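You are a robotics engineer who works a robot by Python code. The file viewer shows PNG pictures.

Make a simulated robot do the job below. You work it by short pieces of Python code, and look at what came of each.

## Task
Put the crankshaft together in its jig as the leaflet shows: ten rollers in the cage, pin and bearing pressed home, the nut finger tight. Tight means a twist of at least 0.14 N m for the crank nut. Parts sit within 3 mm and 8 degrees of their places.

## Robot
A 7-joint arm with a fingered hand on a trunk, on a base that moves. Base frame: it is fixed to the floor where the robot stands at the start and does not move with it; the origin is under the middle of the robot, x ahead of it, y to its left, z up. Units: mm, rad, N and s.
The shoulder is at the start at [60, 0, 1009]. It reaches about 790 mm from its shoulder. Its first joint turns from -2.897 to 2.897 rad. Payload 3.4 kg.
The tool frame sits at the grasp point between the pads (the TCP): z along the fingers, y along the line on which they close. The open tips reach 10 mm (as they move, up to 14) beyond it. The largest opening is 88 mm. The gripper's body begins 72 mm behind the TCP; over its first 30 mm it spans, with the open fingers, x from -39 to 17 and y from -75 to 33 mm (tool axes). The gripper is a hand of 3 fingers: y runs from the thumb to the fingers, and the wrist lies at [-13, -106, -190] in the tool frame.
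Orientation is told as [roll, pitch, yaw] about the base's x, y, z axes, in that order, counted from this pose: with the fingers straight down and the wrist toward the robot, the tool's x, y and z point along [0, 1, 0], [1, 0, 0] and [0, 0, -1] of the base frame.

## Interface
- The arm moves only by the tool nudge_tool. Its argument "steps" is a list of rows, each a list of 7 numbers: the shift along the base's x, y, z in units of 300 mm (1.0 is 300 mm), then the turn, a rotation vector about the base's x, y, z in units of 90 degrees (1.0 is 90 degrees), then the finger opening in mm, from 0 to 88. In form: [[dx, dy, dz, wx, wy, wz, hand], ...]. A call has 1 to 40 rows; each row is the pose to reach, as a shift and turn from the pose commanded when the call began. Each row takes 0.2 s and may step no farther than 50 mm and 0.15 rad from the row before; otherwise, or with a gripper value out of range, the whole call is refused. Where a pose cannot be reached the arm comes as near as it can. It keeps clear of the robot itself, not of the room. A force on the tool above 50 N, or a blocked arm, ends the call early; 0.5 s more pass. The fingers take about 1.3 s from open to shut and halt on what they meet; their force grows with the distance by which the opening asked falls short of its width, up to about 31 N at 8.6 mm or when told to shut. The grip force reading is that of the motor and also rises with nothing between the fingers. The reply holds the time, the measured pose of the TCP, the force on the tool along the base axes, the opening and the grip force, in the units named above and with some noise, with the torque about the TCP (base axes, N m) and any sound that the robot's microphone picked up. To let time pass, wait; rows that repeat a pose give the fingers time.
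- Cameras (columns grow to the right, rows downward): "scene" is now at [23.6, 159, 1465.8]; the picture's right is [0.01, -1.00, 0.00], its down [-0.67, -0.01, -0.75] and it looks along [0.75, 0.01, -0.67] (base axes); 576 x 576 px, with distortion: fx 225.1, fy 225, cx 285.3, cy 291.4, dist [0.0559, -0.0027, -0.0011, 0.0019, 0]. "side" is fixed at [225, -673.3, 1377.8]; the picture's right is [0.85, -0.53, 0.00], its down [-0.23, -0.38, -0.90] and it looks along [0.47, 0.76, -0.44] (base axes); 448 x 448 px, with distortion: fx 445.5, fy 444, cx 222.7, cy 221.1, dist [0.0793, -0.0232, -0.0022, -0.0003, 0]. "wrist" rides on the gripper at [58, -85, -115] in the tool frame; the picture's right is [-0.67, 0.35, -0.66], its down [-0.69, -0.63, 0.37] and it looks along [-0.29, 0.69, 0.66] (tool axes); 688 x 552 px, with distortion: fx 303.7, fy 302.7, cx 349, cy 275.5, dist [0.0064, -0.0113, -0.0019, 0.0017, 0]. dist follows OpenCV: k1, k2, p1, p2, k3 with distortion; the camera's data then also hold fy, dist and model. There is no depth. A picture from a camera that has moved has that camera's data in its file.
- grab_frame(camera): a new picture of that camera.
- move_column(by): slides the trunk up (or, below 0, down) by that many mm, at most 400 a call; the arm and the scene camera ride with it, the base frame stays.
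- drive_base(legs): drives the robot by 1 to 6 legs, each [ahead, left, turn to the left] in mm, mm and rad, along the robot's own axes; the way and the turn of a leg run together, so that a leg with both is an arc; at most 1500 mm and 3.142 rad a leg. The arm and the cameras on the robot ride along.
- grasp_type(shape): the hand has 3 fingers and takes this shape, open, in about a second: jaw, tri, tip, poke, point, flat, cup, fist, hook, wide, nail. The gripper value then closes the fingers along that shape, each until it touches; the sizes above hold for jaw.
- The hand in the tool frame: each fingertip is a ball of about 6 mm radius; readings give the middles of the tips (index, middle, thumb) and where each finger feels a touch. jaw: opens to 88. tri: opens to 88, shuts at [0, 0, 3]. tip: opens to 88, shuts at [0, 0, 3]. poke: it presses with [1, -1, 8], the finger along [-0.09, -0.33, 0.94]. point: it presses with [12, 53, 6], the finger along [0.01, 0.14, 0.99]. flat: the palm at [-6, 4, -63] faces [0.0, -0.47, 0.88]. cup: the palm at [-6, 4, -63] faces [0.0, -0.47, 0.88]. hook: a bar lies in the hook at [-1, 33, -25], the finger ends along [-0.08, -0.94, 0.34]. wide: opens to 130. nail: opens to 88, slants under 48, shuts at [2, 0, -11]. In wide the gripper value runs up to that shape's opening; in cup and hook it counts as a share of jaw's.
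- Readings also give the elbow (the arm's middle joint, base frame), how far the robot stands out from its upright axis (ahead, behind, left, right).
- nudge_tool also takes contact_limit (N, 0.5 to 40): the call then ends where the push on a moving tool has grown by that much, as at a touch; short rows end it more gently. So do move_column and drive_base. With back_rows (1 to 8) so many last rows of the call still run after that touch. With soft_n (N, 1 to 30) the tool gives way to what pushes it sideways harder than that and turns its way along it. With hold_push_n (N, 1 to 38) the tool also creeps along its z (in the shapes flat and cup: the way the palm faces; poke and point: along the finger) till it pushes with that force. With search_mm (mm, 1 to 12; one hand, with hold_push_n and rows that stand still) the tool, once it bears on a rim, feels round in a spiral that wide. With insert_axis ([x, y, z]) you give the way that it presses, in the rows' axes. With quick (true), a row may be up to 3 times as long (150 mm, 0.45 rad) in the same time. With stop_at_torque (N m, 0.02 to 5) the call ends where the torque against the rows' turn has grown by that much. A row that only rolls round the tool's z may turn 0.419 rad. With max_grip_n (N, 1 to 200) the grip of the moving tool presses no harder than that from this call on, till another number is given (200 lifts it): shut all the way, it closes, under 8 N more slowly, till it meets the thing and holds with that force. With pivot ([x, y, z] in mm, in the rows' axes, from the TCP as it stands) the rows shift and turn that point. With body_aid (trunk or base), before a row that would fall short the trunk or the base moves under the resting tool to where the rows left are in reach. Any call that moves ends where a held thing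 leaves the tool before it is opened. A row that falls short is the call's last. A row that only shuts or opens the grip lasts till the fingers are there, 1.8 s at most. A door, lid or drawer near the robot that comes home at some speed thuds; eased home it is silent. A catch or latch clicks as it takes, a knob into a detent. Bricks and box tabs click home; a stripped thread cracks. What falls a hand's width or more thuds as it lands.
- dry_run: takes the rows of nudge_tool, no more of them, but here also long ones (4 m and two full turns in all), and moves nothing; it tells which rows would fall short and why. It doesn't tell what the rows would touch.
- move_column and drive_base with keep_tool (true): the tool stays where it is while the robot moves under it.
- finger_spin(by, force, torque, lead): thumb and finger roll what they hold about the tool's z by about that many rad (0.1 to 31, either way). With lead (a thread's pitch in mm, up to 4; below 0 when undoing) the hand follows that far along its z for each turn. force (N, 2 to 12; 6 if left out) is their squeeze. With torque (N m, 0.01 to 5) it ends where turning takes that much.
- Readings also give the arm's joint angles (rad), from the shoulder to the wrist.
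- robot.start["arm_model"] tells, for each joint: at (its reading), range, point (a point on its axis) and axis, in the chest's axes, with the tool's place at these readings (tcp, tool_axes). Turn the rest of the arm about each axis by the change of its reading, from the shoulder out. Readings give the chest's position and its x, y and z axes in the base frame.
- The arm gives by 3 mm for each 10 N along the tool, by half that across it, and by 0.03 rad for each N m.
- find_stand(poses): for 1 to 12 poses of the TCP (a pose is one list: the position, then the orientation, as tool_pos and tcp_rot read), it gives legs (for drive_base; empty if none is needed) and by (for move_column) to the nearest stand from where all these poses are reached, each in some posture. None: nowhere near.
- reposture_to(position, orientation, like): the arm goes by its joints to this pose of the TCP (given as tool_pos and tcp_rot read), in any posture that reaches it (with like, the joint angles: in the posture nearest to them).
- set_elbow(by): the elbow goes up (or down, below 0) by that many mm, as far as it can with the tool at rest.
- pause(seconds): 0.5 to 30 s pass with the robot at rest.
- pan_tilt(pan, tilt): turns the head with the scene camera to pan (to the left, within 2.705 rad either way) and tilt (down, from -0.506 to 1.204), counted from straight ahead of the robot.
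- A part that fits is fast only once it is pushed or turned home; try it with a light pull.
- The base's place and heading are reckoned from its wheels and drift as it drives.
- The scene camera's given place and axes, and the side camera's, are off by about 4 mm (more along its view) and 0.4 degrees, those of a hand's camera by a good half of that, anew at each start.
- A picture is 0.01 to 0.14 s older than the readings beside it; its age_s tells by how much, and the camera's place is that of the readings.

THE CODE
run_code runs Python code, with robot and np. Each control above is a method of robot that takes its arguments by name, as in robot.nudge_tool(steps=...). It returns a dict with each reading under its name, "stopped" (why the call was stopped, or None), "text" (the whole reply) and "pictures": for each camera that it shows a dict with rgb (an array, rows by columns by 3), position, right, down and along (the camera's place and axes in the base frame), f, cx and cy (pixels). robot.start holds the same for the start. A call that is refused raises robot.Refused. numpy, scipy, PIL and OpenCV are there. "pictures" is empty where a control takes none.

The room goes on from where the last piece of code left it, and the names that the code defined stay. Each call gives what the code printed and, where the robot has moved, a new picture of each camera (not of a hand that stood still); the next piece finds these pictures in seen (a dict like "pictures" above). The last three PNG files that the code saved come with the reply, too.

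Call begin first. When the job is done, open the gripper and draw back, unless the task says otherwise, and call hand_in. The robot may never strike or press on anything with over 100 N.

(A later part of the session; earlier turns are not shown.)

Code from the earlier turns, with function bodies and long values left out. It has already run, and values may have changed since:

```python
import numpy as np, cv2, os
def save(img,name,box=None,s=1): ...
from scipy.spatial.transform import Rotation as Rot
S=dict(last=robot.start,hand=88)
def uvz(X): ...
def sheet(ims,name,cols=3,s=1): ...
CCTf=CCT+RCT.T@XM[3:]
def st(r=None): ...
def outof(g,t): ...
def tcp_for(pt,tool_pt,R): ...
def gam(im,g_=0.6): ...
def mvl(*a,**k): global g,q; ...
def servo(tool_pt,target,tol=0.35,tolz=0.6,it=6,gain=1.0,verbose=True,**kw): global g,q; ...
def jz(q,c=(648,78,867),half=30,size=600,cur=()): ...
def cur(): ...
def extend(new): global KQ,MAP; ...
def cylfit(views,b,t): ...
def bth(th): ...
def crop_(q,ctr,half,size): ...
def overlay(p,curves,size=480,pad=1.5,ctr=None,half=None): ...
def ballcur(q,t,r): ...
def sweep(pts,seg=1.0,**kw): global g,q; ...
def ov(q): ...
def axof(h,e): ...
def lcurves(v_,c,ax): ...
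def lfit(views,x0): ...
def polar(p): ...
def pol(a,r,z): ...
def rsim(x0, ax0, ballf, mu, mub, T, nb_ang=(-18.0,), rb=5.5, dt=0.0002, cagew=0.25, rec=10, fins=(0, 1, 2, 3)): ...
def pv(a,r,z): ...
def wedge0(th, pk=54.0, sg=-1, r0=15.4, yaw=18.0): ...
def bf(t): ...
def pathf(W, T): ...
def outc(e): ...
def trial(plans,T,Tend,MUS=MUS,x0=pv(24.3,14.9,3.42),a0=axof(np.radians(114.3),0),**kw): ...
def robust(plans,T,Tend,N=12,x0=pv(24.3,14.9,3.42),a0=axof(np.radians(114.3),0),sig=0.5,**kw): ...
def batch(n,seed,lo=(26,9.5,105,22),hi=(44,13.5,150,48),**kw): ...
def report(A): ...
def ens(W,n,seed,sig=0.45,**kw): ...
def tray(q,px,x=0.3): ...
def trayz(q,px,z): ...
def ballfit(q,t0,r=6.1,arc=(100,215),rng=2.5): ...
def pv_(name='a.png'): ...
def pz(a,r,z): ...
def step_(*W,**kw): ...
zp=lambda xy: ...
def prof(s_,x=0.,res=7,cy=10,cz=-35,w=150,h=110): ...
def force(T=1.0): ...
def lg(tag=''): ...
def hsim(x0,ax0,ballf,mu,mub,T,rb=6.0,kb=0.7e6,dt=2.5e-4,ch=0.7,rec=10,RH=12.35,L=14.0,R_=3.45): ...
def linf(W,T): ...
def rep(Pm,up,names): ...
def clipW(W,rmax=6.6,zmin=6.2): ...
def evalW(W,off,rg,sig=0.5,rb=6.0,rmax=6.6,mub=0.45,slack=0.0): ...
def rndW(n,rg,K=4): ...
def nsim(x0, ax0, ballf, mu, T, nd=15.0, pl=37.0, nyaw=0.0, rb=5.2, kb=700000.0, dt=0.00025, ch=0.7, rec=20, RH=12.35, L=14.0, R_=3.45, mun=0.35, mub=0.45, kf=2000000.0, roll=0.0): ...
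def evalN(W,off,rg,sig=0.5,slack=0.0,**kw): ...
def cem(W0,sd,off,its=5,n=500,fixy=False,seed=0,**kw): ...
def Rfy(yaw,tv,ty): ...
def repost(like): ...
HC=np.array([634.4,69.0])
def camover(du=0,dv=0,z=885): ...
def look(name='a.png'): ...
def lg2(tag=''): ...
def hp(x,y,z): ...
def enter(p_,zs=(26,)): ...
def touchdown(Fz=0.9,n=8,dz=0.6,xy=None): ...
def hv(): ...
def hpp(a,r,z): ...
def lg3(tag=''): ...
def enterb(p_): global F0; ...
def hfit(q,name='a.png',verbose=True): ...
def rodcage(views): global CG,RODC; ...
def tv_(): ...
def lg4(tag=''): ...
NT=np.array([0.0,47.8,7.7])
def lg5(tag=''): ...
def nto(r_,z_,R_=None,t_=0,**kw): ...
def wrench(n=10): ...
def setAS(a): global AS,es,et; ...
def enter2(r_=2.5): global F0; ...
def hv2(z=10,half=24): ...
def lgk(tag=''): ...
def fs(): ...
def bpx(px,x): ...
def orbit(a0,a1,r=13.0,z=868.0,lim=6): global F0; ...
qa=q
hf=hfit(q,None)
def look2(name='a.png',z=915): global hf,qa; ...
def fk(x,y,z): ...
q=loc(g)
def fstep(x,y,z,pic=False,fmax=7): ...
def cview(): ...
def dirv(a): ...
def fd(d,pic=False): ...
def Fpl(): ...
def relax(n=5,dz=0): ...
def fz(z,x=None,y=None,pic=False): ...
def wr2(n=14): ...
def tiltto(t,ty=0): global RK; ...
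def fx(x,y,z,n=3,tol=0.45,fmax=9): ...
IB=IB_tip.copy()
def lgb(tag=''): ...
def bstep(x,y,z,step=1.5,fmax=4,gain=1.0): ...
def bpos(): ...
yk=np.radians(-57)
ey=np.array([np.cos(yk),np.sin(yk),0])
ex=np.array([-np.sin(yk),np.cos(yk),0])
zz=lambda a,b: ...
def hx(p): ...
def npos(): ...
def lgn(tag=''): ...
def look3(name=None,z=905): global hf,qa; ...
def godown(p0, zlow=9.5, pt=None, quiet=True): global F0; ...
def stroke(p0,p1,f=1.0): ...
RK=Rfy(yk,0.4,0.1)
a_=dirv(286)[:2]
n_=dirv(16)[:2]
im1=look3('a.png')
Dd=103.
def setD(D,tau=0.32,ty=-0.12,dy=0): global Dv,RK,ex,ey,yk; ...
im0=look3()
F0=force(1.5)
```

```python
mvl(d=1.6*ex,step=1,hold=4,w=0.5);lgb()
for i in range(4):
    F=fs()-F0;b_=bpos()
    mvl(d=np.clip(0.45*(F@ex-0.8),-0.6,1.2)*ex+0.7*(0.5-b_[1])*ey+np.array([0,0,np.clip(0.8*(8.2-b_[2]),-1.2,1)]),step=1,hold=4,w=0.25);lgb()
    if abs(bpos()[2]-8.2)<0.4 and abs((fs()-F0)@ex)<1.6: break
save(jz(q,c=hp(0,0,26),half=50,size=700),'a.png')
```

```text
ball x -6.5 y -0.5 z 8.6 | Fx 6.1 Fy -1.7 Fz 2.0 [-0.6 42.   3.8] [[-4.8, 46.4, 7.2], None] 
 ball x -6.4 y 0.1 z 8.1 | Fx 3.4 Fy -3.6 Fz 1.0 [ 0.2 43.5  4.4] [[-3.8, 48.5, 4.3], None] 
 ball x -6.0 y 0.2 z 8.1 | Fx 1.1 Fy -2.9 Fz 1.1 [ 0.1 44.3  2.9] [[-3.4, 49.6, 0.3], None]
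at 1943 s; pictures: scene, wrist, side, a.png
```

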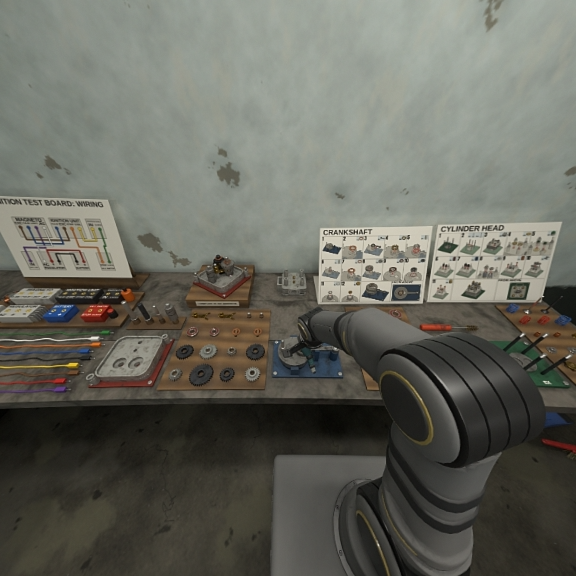

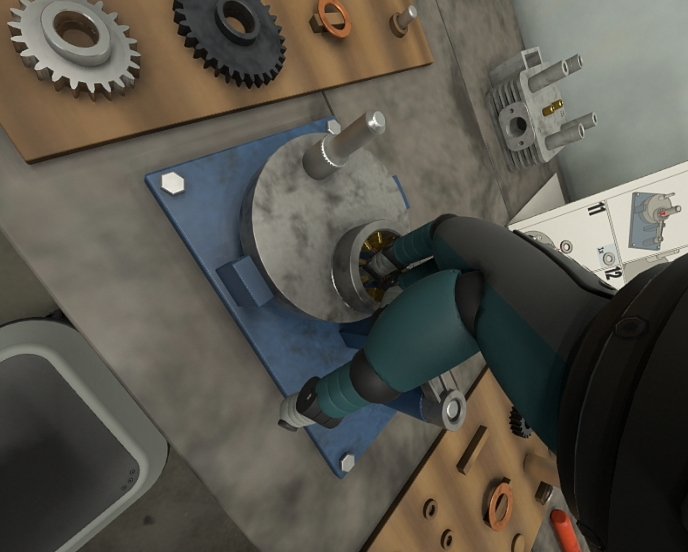

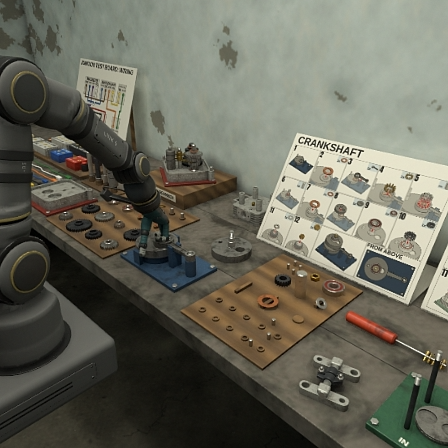

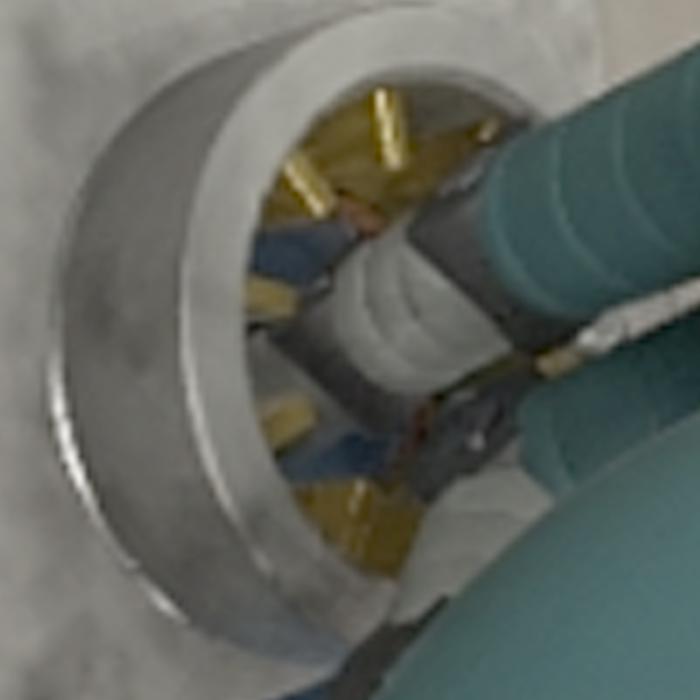

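```python
ARC=np.array([(20.04,8.0),(19.35,11.06),(18.25,13.6),(16.7,15.9),(15.05,17.4),(12.8,18.65),(11.3,19.1)])
def tiparc(pre=1.1,y=-0.4,fmax=2.0):
    ims=[]
    T=np.r_[0,np.cumsum(np.linalg.norm(np.diff(ARC,axis=0),axis=1))]
    for s in np.linspace(0,T[-1],10)[1:]:
        P=np.array([np.interp(s,T,ARC[:,0]),np.interp(s,T,ARC[:,1])]);rd=P-[0,4.5];rd/=np.linalg.norm(rd);P=P-pre*rd
        bstep(12.35-P[0],y,P[1],step=0.7,fmax=9);F=fs()-F0;fr=-(F@ex)*rd[0]+F[2]*rd[1]
        print('     radial',round(fr,1),'pre',round(pre,1))
        if fr>fmax: pre-=0.4
        ims.append(jz(q,c=hp(0,0,22),half=42,size=400))
    return ims
ims=tiparc();sheet(ims,'b.png',cols=3)
b_=bpos();bstep(b_[0]-1.5,b_[1],b_[2]+3,step=0.7);bstep(-3,-2,30,step=2)
im1=look3('a.png')
```

```text
ball x -6.1 y 1.0 z 8.6 | Fx 1.4 Fy -1.1 Fz -0.5 [ 0.2 41.6  2.4] [[-1.5, 47.8, -12.4], None] 
     radial -1.5 pre 1.1
 ball x -6.7 y -0.9 z 11.5 | Fx 1.4 Fy -0.2 Fz -0.4 [ 0.  43.3  3.4] [[-5.3, 47.7, 6.1], None] 
     radial -1.5 pre 1.1
 ball x -5.6 y -0.3 z 12.0 | Fx 0.3 Fy -0.1 Fz 0.3 [ 0.3 43.2  4.2] [None, None] 
     radial -0.2 pre 1.1
 ball x -4.4 y -1.0 z 13.8 | Fx 0.3 Fy 0.1 Fz 0.4 [ 0.3 43.2  4.2] [None, None] 
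     radial -0.1 pre 1.1
 ball x -3.9 y -0.0 z 14.7 | Fx -0.0 Fy -0.3 Fz 0.1 [ 0.3 43.2  4.2] [None, None] 
     radial 0.1 pre 1.1
 ball x -2.4 y -0.4 z 16.6 | Fx 0.3 Fy -0.1 Fz -0.1 [ 0.3 43.2  4.2] [None, None] 
     radial -0.2 pre 1.1
 ball x -1.2 y -0.9 z 18.0 | Fx 0.3 Fy -0.2 Fz 0.2 [ 0.3 43.2  4.2] [None, None] 
     radial -0.1 pre 1.1
 ball x 0.0 y -0.2 z 17.3 | Fx 0.3 Fy 0.1 Fz -0.1 [ 0.3 43.2  4.2] [None, None] 
     radial -0.3 pre 1.1
 ball x 2.0 y 0.4 z 17.8 | Fx 0.1 Fy -0.1 Fz -0.2 [ 0.3 43.2  4.2] [None, None] 
     radial -0.2 pre 1.1
 ball x 0.5 y 0.1 z 21.8 | Fx 0.2 Fy -0.1 Fz -0.1 [ 0.3 43.2  4.2] [None, None] 
 ball x -3.2 y -1.5 z 28.7 | Fx 0.2 Fy -0.2 Fz -0.2 [ 0.3 43.2  4.2] [None, None] 
c [-3.4  3.4] ang 135 r 4.9 head 117 along 4.6 off 1.5 len 12.2 wid 1.6
at 1964 s; pictures: scene, wrist, side, b.png, a.png
```

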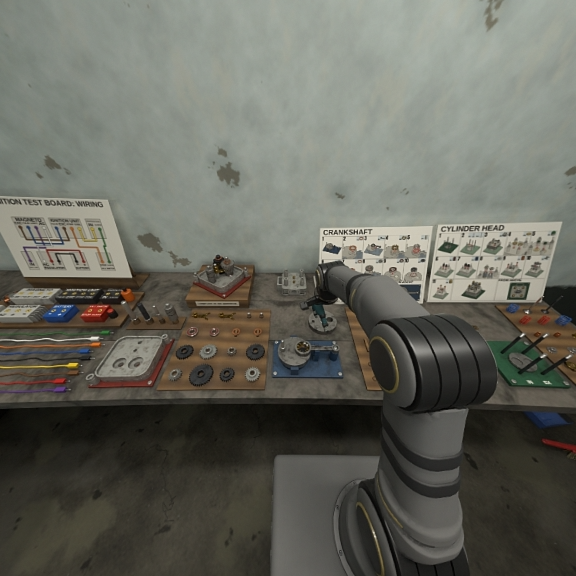

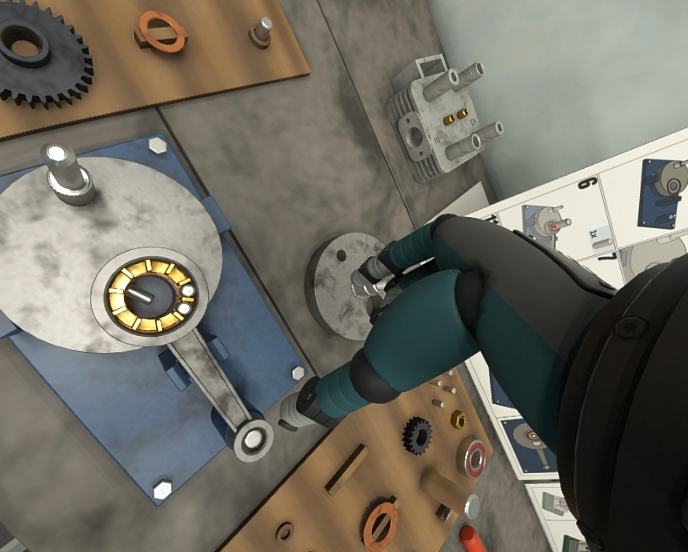

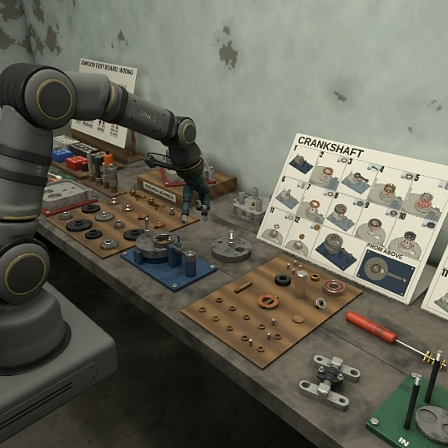

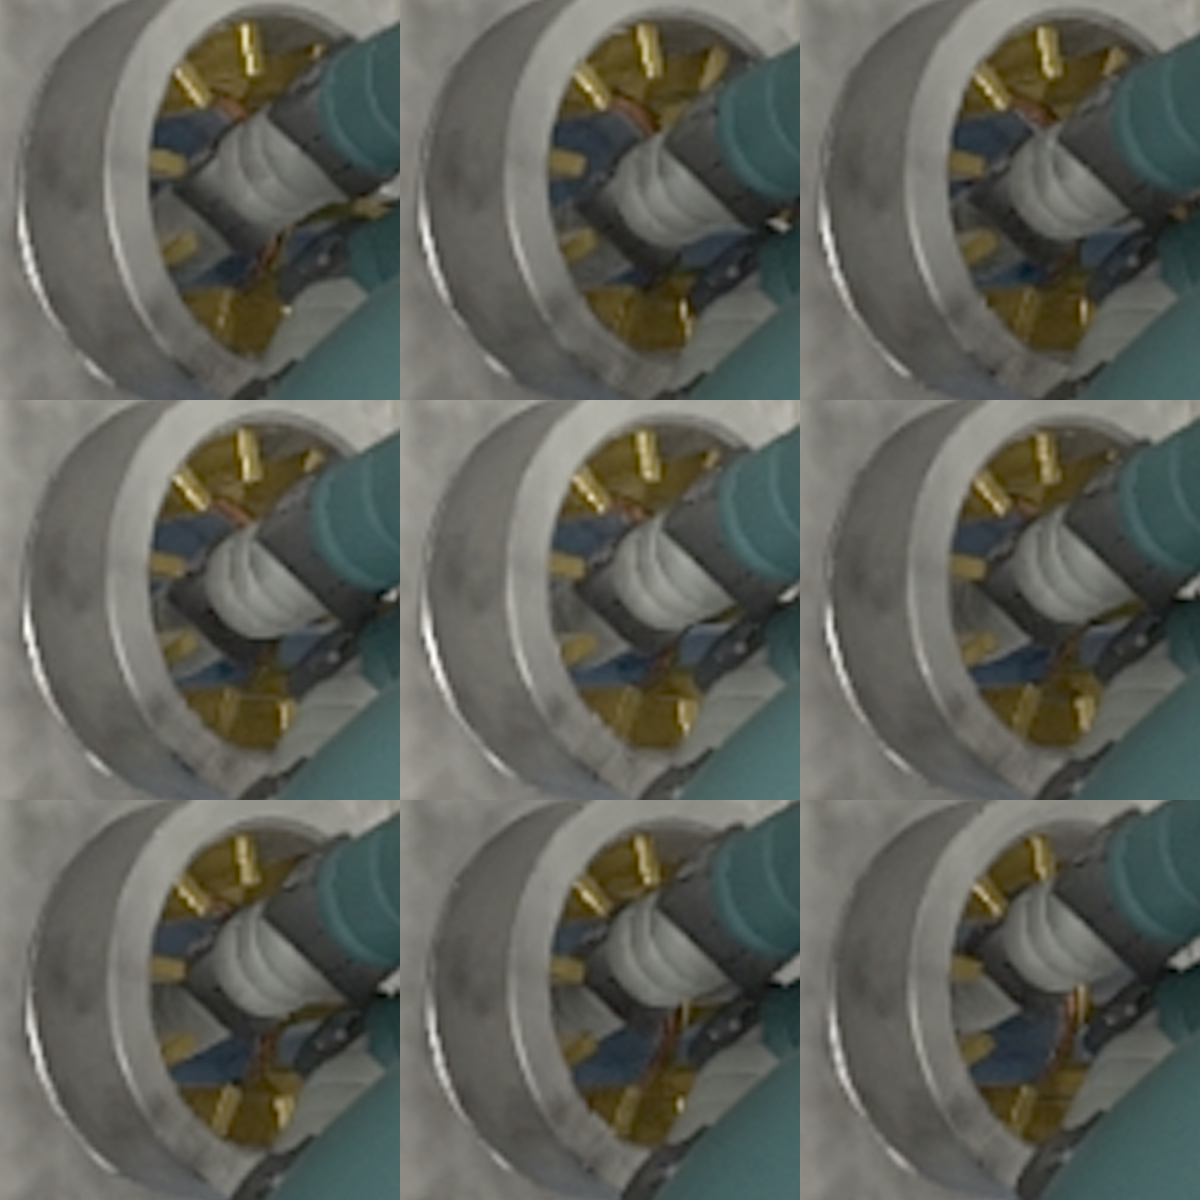

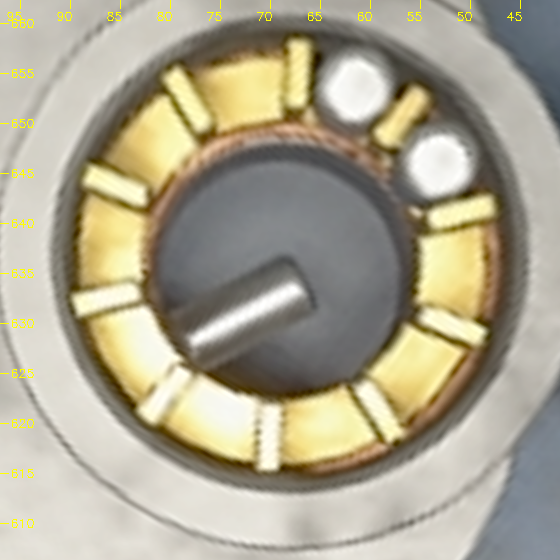

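```python
def setup_tip(y=-1.0,zb=7.2,x=-5.9):
    global F0
    mvl(tcp_for(fk(-5.5,y,70),IB,RK),RK);mvl(d=fk(-5.5,y,44)-outof(q,IB),step=8);servo(IB,fk(-5.5,y,42),tol=0.6,tolz=2,it=3,verbose=False);F0=force(1.5)
    for p_ in [(-5.5,y,26),(-6.3,y,16),(-6.8,y,11.5),(-6.8,y,9)]:
        if not bstep(*p_,step=2,fmax=5): return False
    for i in range(5):
        bstep(x,y,zb,gain=0.8);b_=bpos()
        if (fs()-F0)[2]>2.5 or (abs(b_[0]-x)<0.4 and abs(b_[1]-y)<0.6 and abs(b_[2]-zb)<0.35): break
    return True
setD(120,tau=0.35,ty=-0.12)
mvl(d=(0,0,15));ok=setup_tip();print(S['last']['joint angles'])
save(jz(q,c=hp(0,0,26),half=50,size=700),'a.png')
```

```text
ball x -6.2 y -1.2 z 25.7 | Fx 0.6 Fy -0.2 Fz 0.2 [ 0.3 43.2  4.2] [None, None] 
 ball x -6.3 y -0.3 z 16.3 | Fx 0.1 Fy 0.1 Fz -0.1 [ 0.3 43.2  4.2] [None, None] 
 ball x -7.2 y -0.7 z 10.8 | Fx 0.8 Fy -0.2 Fz -0.0 [ 0.  42.5  3. ] [[-5.4, 41.9, 4.9], None] 
 ball x -6.5 y -1.7 z 9.0 | Fx 0.9 Fy -0.1 Fz 0.8 [-0.3 43.   3.8] [[-5.1, 42.4, 4.8], None] 
 ball x -6.4 y -0.6 z 8.1 | Fx 0.4 Fy 0.2 Fz 1.4 [-0.3 43.   3.8] [None, None] 
 ball x -5.7 y -0.6 z 7.4 | Fx -0.4 Fy -0.1 Fz 2.0 [ 0.4 43.3  3.8] [None, None] 
[-0.204, 0.15, 0.03, 2.18, -0.024, 0.499, -0.325]
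at 1983 s; pictures: scene, wrist, side, a.png
```

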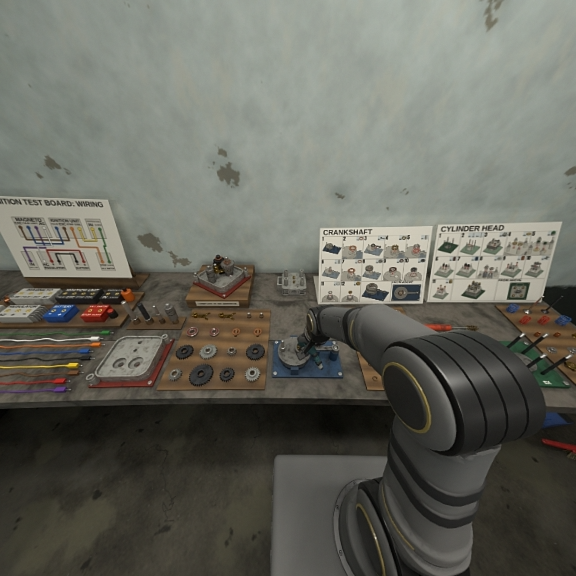

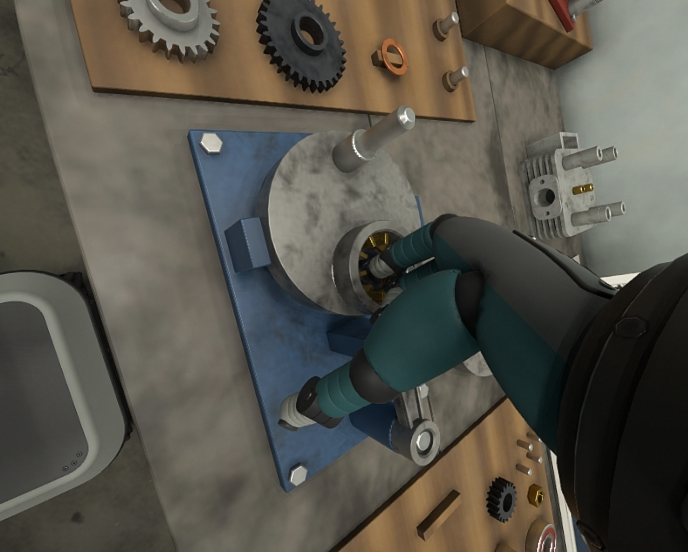

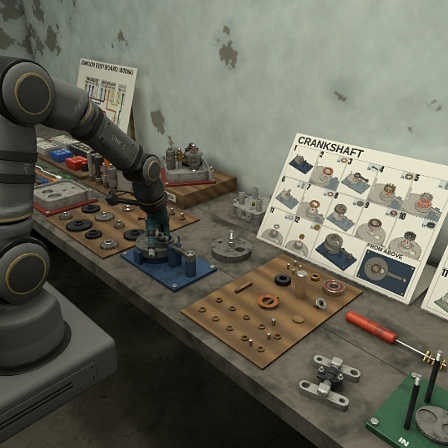

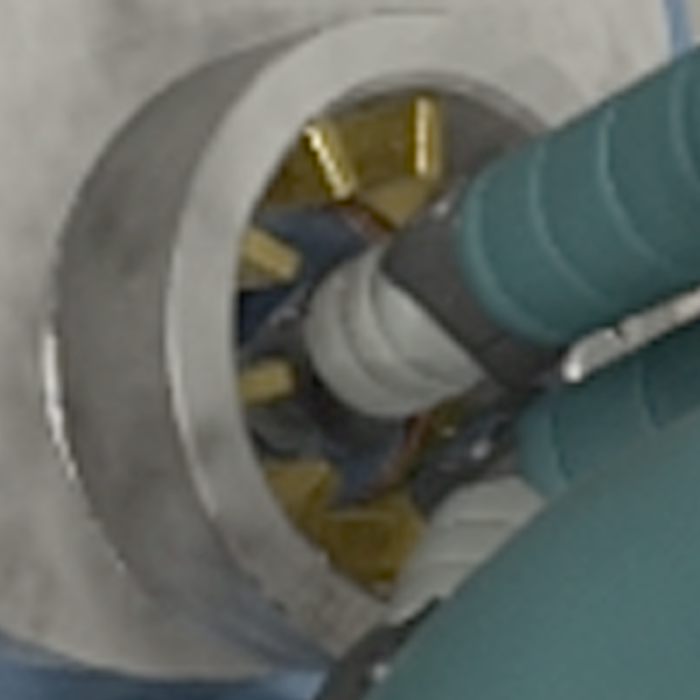

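```python
def tipsweep(pre=1.8,y=-0.7,upto=None):
    pts=[]
    for P in ARC[1:upto]:
        rd=P-[0,4.5];rd/=np.linalg.norm(rd);P=P-pre*rd;pts.append(fk(12.35-P[0],y,P[1]))
    sweep(pts,seg=0.6);lgb()
tipsweep();imb=jz(q,c=hp(0,0,22),half=42,size=560)
b_=bpos();bstep(b_[0]-1.5,b_[1],b_[2]+3,step=0.7);bstep(-3,-2,30,step=2)
im1=look3();sheet([imb,im1],'a.png',cols=2)
```

```text
t 1991.4 gap 76.1 grip 0.0 tips [ 0.5 42.8  4. ] [  0.1 -44.7   2.8] touch None F [-0.26, -0.08, 0.66] 
  ball at [632.89  70.15 847.57]
 ball x 1.8 y -0.7 z 16.8 | Fx 0.2 Fy -0.3 Fz 0.7 [ 0.5 42.8  4. ] [None, None] 
 ball x 0.8 y -1.0 z 19.5 | Fx 0.3 Fy -0.0 Fz -0.1 [ 0.5 42.8  4. ] [None, None] 
 ball x -3.2 y -2.0 z 30.6 | Fx -0.1 Fy 0.1 Fz -0.1 [ 0.5 42.8  4. ] [None, None] 
c [-2.3  4.4] ang 118 r 5.0 head 119 along 5.0 off -0.1 len 12.6 wid 1.8
at 1999 s; pictures: scene, wrist, side, a.png
```

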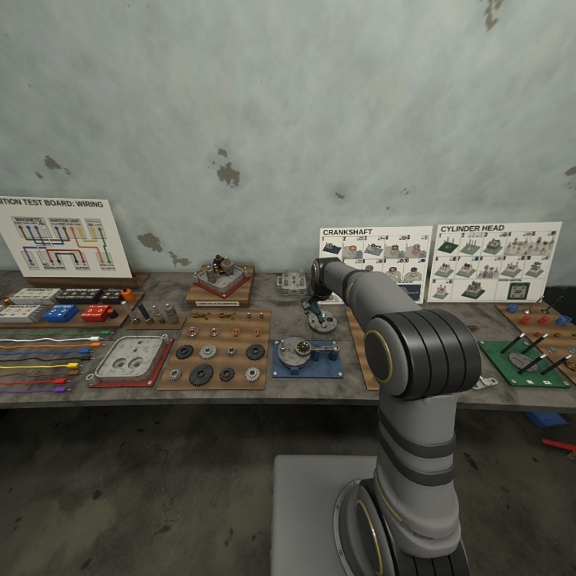

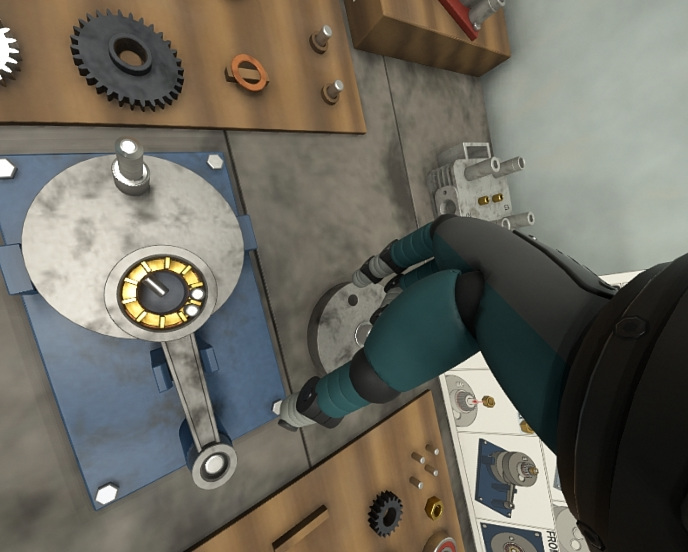

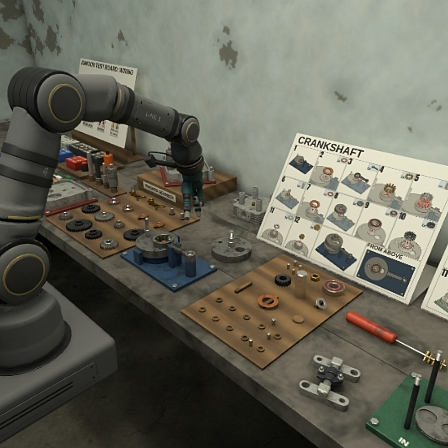

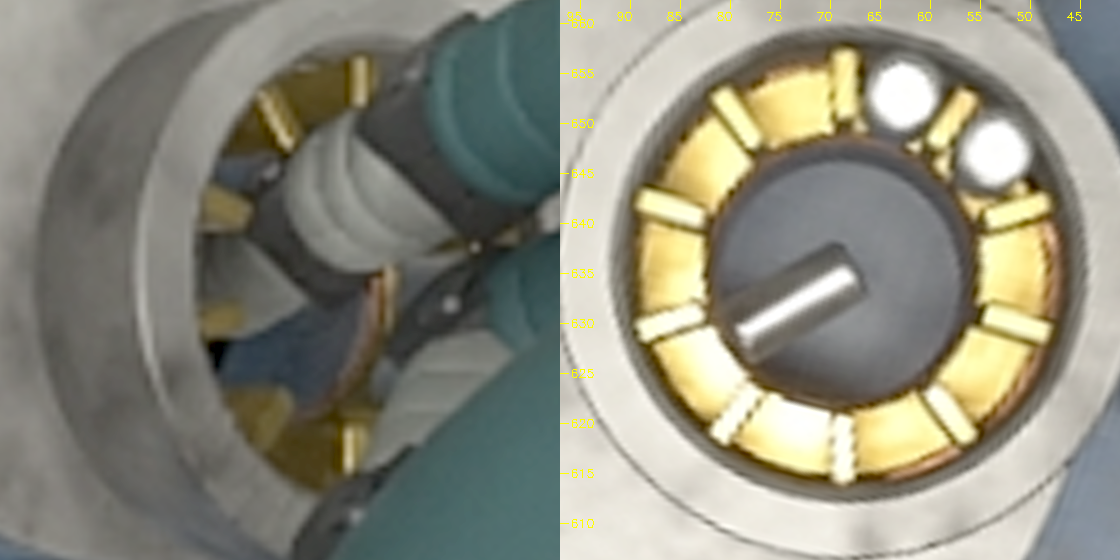

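```python
mvl(hand=82,hold=6);st()
IB74=IB.copy()
IB=ballfit(q,(0,46.6,2.9),r=5.4,arc=(110,270),rng=2);print(IB)
im=q['rgb'];save(gam(overlay(q,[ballcur(q,IB,5.4)],size=800,half=50,ctr=np.array([385,265.])),0.6),'a.png')
```

```text
t 2004.9 gap 77.0 grip 0.1 tips [[0.1, 47.1, 3.2], [-5.9, -2.5, -38.8], [-0.9, -47.8, 2.3]] touch None F [0.03, 0.05, 0.1] T [-0.01, 0.02, 0.03] stop None
[-0.2 47.3  2.9]
at 2005 s; pictures: scene, wrist, side, a.png
```

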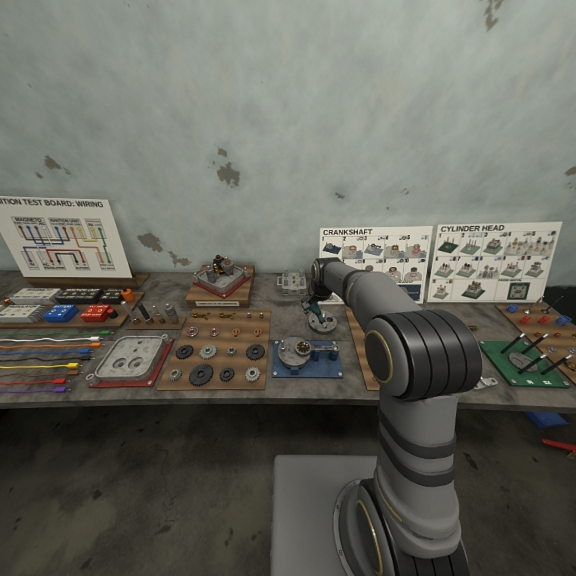

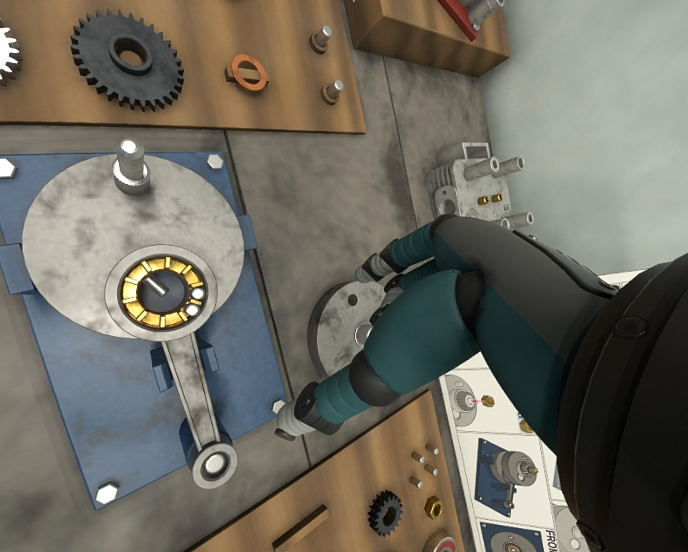

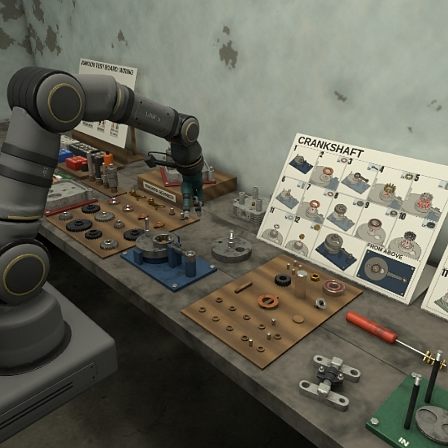

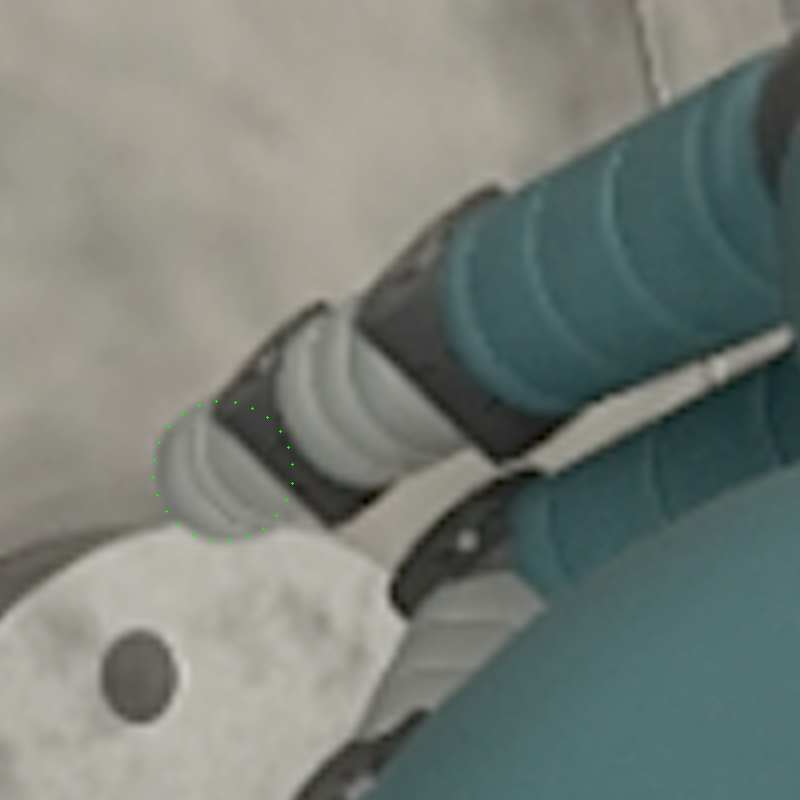

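```python
IB=np.array([0,47.1,3.0])
setD(119,tau=0.33,ty=-0.12)
def setup_tip(y=1.1,zb=7.1,x=-5.9):
    global F0
    mvl(tcp_for(fk(-5.5,0,70),IB,RK),RK);mvl(d=fk(-5.5,0,44)-outof(q,IB),step=8);servo(IB,fk(-5.5,0,42),tol=0.6,tolz=2,it=3,verbose=False);F0=force(2)
    for p_ in [(-5.3,0,26),(-5.6,0.3,16),(-6.2,0.5,11.5),(-6.2,0.7,9)]:
        if not bstep(*p_,step=2,fmax=4): return False
    for i in range(5):
        bstep(x,y,zb,gain=0.8);b_=bpos()
        if np.linalg.norm(fs()-F0)>2.5 or (abs(b_[0]-x)<0.4 and abs(b_[1]-y)<0.5 and abs(b_[2]-zb)<0.35): break
    return True
ok=setup_tip()
save(jz(q,c=hp(0,0,26),half=50,size=700),'a.png')
```

```text
ball x -4.7 y 0.3 z 25.3 | Fx 0.3 Fy -0.1 Fz 0.2 [ 0.1 47.1  3.2] [None, None] 
 ball x -6.0 y -0.1 z 16.4 | Fx -0.1 Fy -0.3 Fz -0.2 [ 0.1 47.1  3.2] [None, None] 
 ball x -6.3 y 0.3 z 11.5 | Fx -0.0 Fy -0.1 Fz -0.3 [ 0.1 47.1  3.2] [None, None] 
 ball x -5.6 y 1.0 z 9.2 | Fx -0.4 Fy -0.3 Fz 0.2 [ 0.1 47.1  3.2] [[3.9, 47.5, 6.4], None] 
 ball x -5.9 y 1.5 z 8.1 | Fx -0.6 Fy 0.2 Fz 0.7 [-0.7 41.3  3. ] [[0.3, 41.1, 4.7], None] 
 ball x -5.8 y 1.9 z 7.9 | Fx -0.5 Fy 2.7 Fz 2.3 [ 1.2 38.3  3.4] [[1.5, 37.6, 6.8], None]
at 2023 s; pictures: scene, wrist, side, a.png
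```

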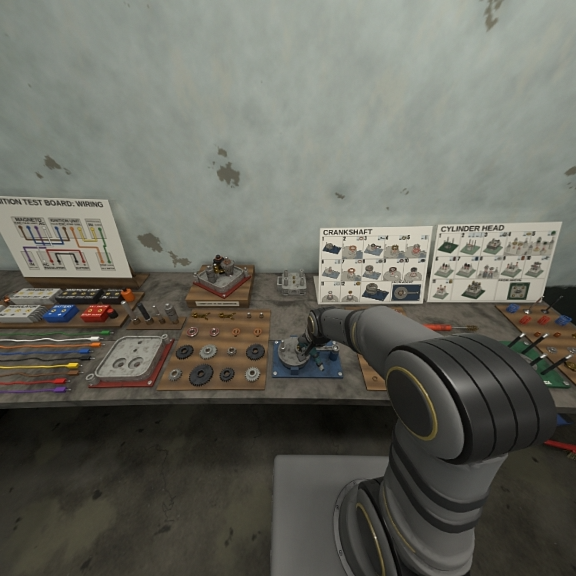

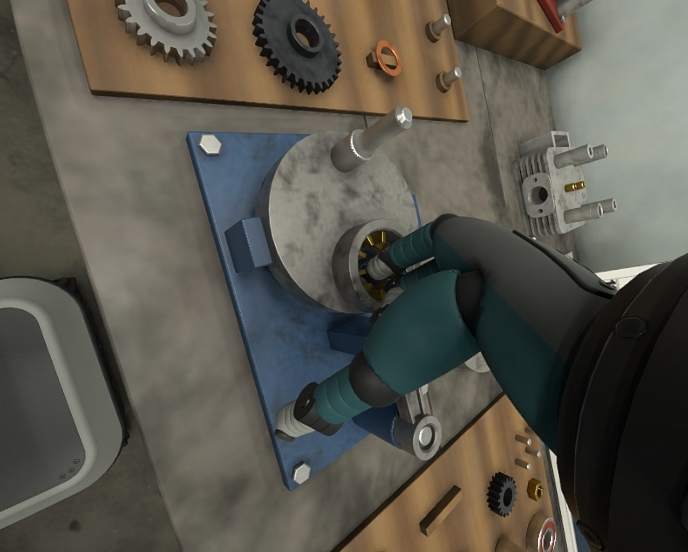

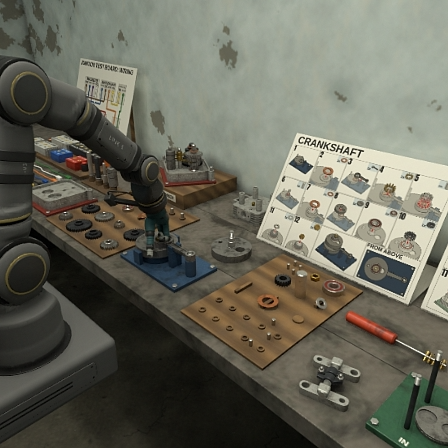

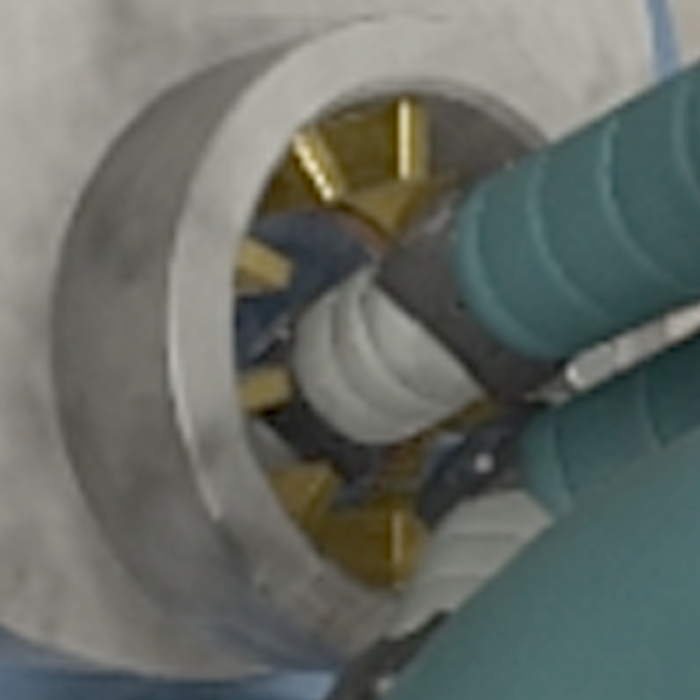

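```python
bstep(-4.5,3.5,12,step=1);bstep(-3,3,18,step=1.5);bstep(-2,2,26,step=2);bstep(-2,1,45,step=3)
mvl(d=(0,0,20));mvl(hand=74,hold=6);st();IB=IB74.copy()
im1=look3('a.png');print(ballfit(q,IB,r=5.4,arc=(110,270),rng=2))
```

```text
ball x -3.7 y 2.6 z 10.2 | Fx 0.3 Fy 0.8 Fz -0.4 [ 0.2 37.2  5.6] [[-2.5, 33.6, 5.5], None] 
 ball x -3.1 y 2.7 z 18.4 | Fx 0.4 Fy -0.2 Fz -0.0 [-0.4 44.   4.3] [None, None] 
 ball x -3.4 y 1.8 z 25.9 | Fx -0.1 Fy -0.2 Fz -0.3 [-0.4 44.   4.3] [None, None] 
 ball x -1.4 y 0.8 z 45.4 | Fx 0.2 Fy -0.0 Fz -0.1 [-0.4 44.   4.3] [None, None] 
t 2036.8 gap 74.4 grip 0.1 tips [[0.0, 41.9, 3.0], [-6.9, -3.6, -39.8], [0.9, -43.8, 2.5]] touch None F [0.15, 0.05, 0.23] T [0.0, 0.01, -0.02] stop None
c [-0.6  4.8] ang 97 r 4.9 head 133 along 3.9 off -2.9 len 12.3 wid 1.8
[ 0.4  42.45  3.1 ]
at 2038 s; pictures: scene, wrist, side, a.png
```

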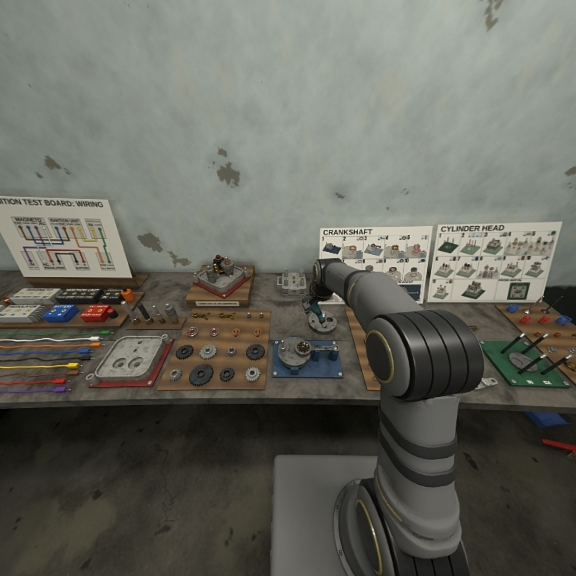

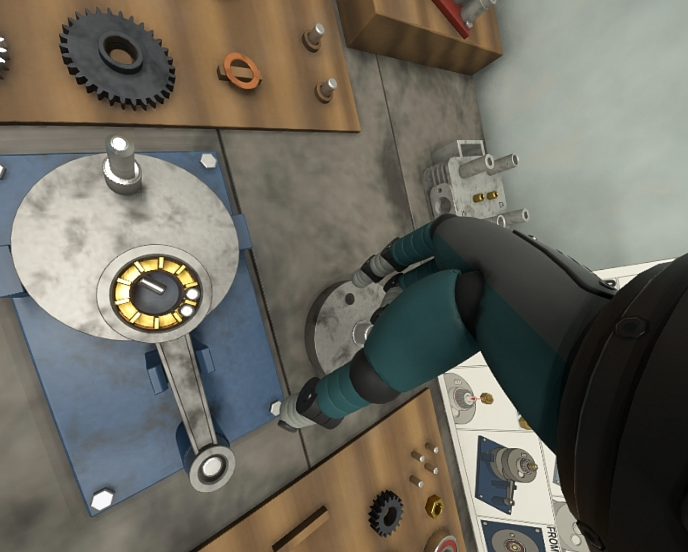

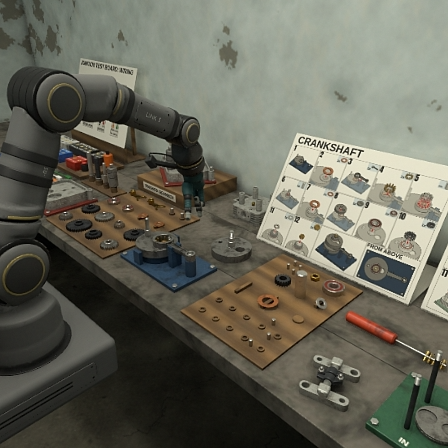

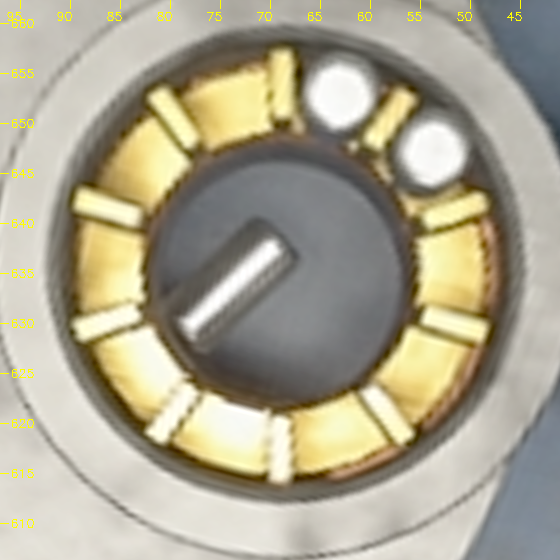

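```python
mvl(hand=88,hold=5);mvl(hand=82,hold=5);st()
IB=np.array([0,47.1,3.0]);print(ballfit(q,IB,r=5.4,arc=(110,270),rng=2))
mvl(d=np.array([608,95,885])-outof(q,IB));mvl(d=np.array([608,95,861])-outof(q,IB),step=5);F0=force(1.0)
for i in range(8):
    mvl(d=(0,0,-0.9),hold=5);L=S['last'];print(outof(q,IB).round(1),(fs()-F0).round(1),L['fingertips'][0],L['finger_gap'],L['grip_force'],L.get('touch'))
    if (fs()-F0)[2]>2: break
force(1.5);L=S['last'];print((fs()-F0).round(1),L['fingertips'][0],L['finger_gap'],L['grip_force'],L.get('touch'))
mvl(d=(0,0,30),step=5);st()
```

```text
t 2047.5 gap 81.7 grip 0.0 tips [[-0.2, 42.9, 3.4], [-6.9, -3.6, -39.8], [0.2, -48.5, 1.6]] touch None F [-0.24, 0.09, 0.16] T [-0.04, -0.01, 0.0] stop None
[-1.55 49.    3.  ]
[608.6  96.  859.2] [ 0.  -0.3 -0.1] [-0.2, 42.9, 3.4] 81.7 0.1 None
[608.8  96.4 858.6] [0.1 0.  0.1] [-0.2, 42.9, 3.4] 81.7 0.0 None
[608.4  96.  857.3] [ 0.4 -0.4 -0. ] [-0.2, 42.9, 3.4] 81.7 0.2 None
[608.9  95.6 856.1] [ 0.  -0.   0.1] [-0.2, 42.9, 3.4] 81.7 0.1 None
[608.5  96.2 855.9] [ 0.1  0.1 -0.1] [-0.2, 42.9, 3.4] 81.7 0.1 None
[608.6  96.2 856. ] [-0.9 -0.8  3.6] [-0.4, 47.9, 1.6] 74.8 0.0 [[2.8, 53.5, 5.9], None, None]
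[-0.3 -0.3  2.4] [-0.5, 37.0, 4.3] 75.9 0.1 [[2.8, 41.1, 10.7], None, None]
t 2063.6 gap 77.1 grip 0.0 tips [[0.3, 46.6, 3.2], [-6.9, -3.6, -39.8], [0.2, -48.5, 1.6]] touch None F [0.51, 0.02, -0.03] T [-0.01, 0.02, 0.0] stop None
at 2064 s; pictures: scene, wrist, side
```

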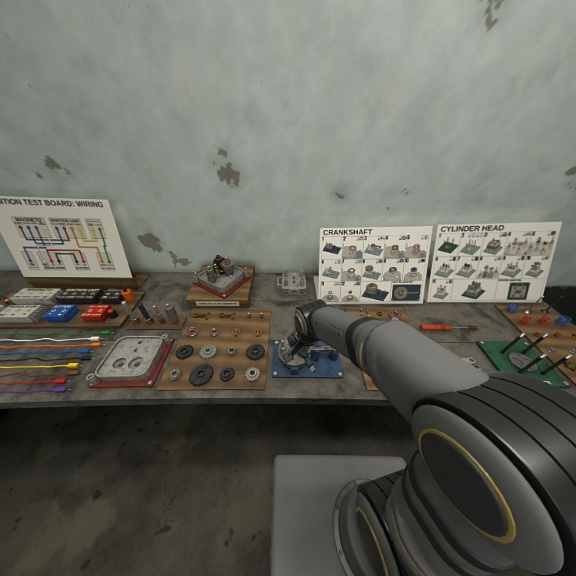

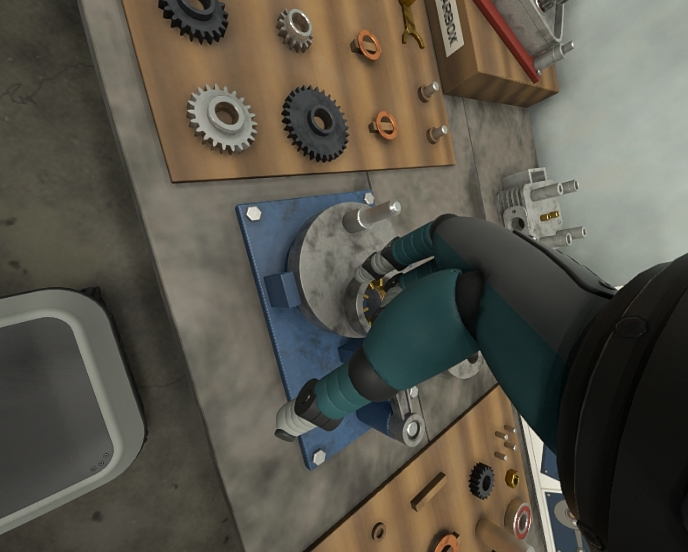

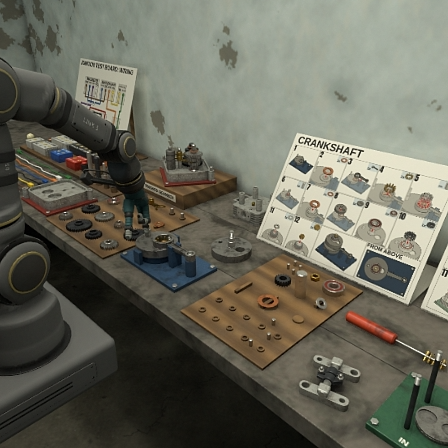

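```python
mvl(hand=74,hold=6);st();IB=IB74.copy();print(ballfit(q,IB,r=5.4,arc=(110,270),rng=2))
NT0=NT.copy();NC=np.array([3.3,47.6,8.4]);NT=NC
setD(133,tau=0.3,ty=-0.03)
mvl(d=(0,0,30));mvl(tcp_for(hp(0,0,85),IB,RK),RK);print(S['last']['joint angles'])
a_=ex[:2];n_=ey[:2]
stroke(4.3*n_+0.5*a_,-1.5*n_+0.5*a_)
im1=look3('a.png')
```

```text
t 2065.2 gap 74.7 grip 0.0 tips [[-0.1, 42.3, 3.9], [-6.9, -3.6, -39.8], [0.2, -44.1, 1.2]] touch None F [0.04, -0.16, -0.01] T [0.01, 0.0, -0.02] stop None
[ 0.55 42.45  3.1 ]
[-0.199, 0.01, -0.065, 2.07, 0.251, 0.775, -0.78]
down nail [3.2 3.4 4.8] F [0.3 0.2 1. ] [None, None, None] 
end  nail [-2.1 -1.5  5.1] F [-0.4  0.3  0.6] [[1.3, 43.5, 7.4], None, None] 
c [-5.4 -0. ] ang 181 r 5.4 head 125 along 3.0 off 4.5 len 12.3 wid 1.6
at 2097 s; pictures: scene, wrist, side, a.png
```

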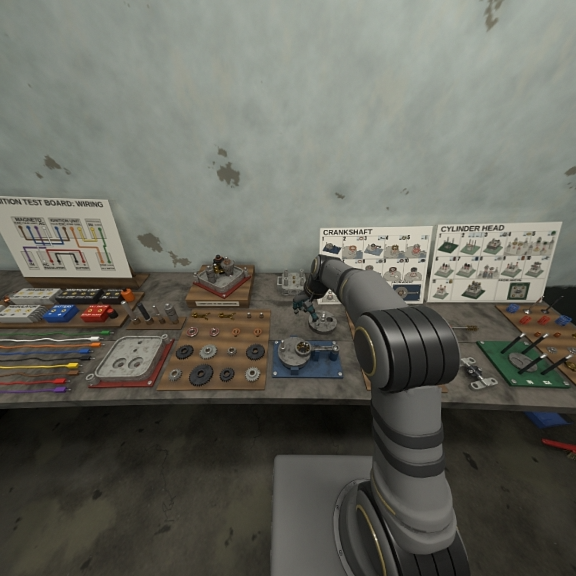

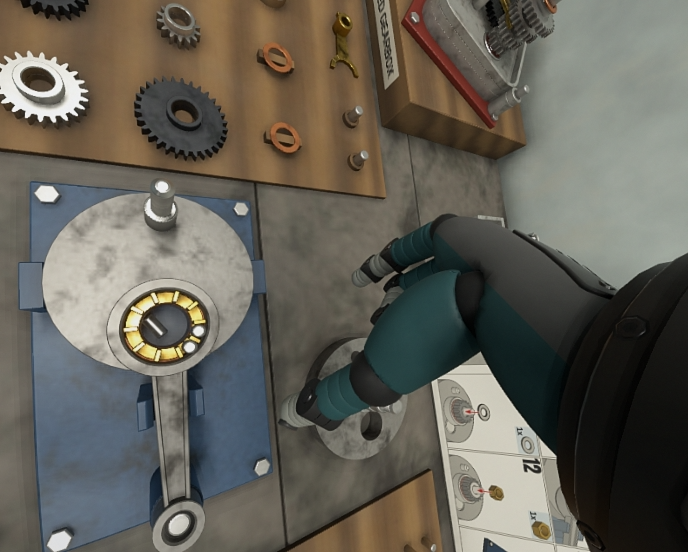

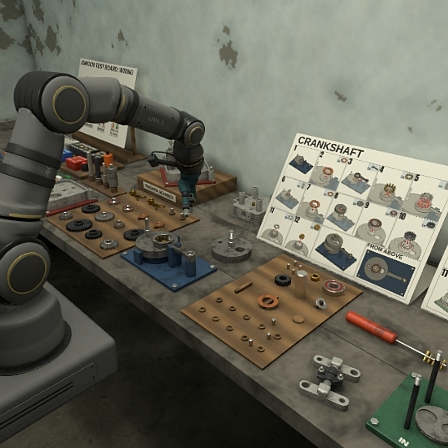

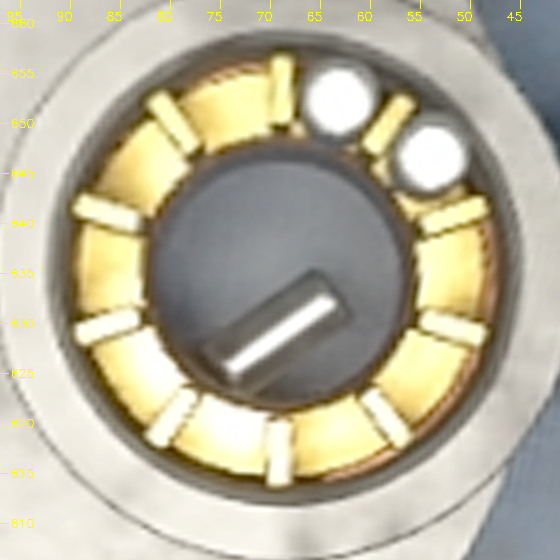

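```python
NE=np.array([-0.8,47.3,7.9])
def centre(hf,target=0.0,bias=np.array([0.45,0.15]),al=None):
    global yk,ex,ey,RK,NT
    c=hf['c']-HC+bias;h=np.degrees(hf['h'])%180
    if h<60: h+=180
    a_=dirv(h)[:2];n_=dirv(h+90)[:2];off=c@n_;along=c@a_;m=target-off
    yk=np.radians(np.clip(h-180,-60,60));ey=dirv(np.degrees(yk));ex=dirv(np.degrees(yk)+90);RK=Rfy(yk,0.4,0.12);NT=NE
    if np.linalg.norm(Rot.from_matrix(RK@S['cR'].T).as_rotvec())>0.05:
        mvl(d=(0,0,945-outof(q,IB)[2]));mvl(tcp_for(hp(0,0,110),IB,RK),RK)
    m=np.clip(m,-4.4,4.4);d0=-np.sign(m)*min(abs(m)/2,1.6);s=np.clip(along-1,0.5,2.5)
    p0=(off+d0)*n_+s*a_;p1=p0+2*m*n_+(0 if al is None else (al-along)*a_);print('off %.1f along %.1f'%(off,along),p0.round(1),p1.round(1))
    stroke(p0,p1)
centre(hf);im1=look3('a.png')
```

```text
off 4.0 along 2.9 [-5.7 -1.6] [0.9 3. ]
down nail [-6.1 -1.9  7.1] F [ 0.1 -0.6  1.2] [None, None, None] 
end  nail [0.4 3.1 7. ] F [ 0.1 -0.2  0.4] [[-4.3, 47.5, 8.0], None, None] 
c [-3.8  1.5] ang 159 r 4.1 head 125 along 3.4 off 2.2 len 12.3 wid 1.6
at 2129 s; pictures: scene, wrist, side, a.png
```

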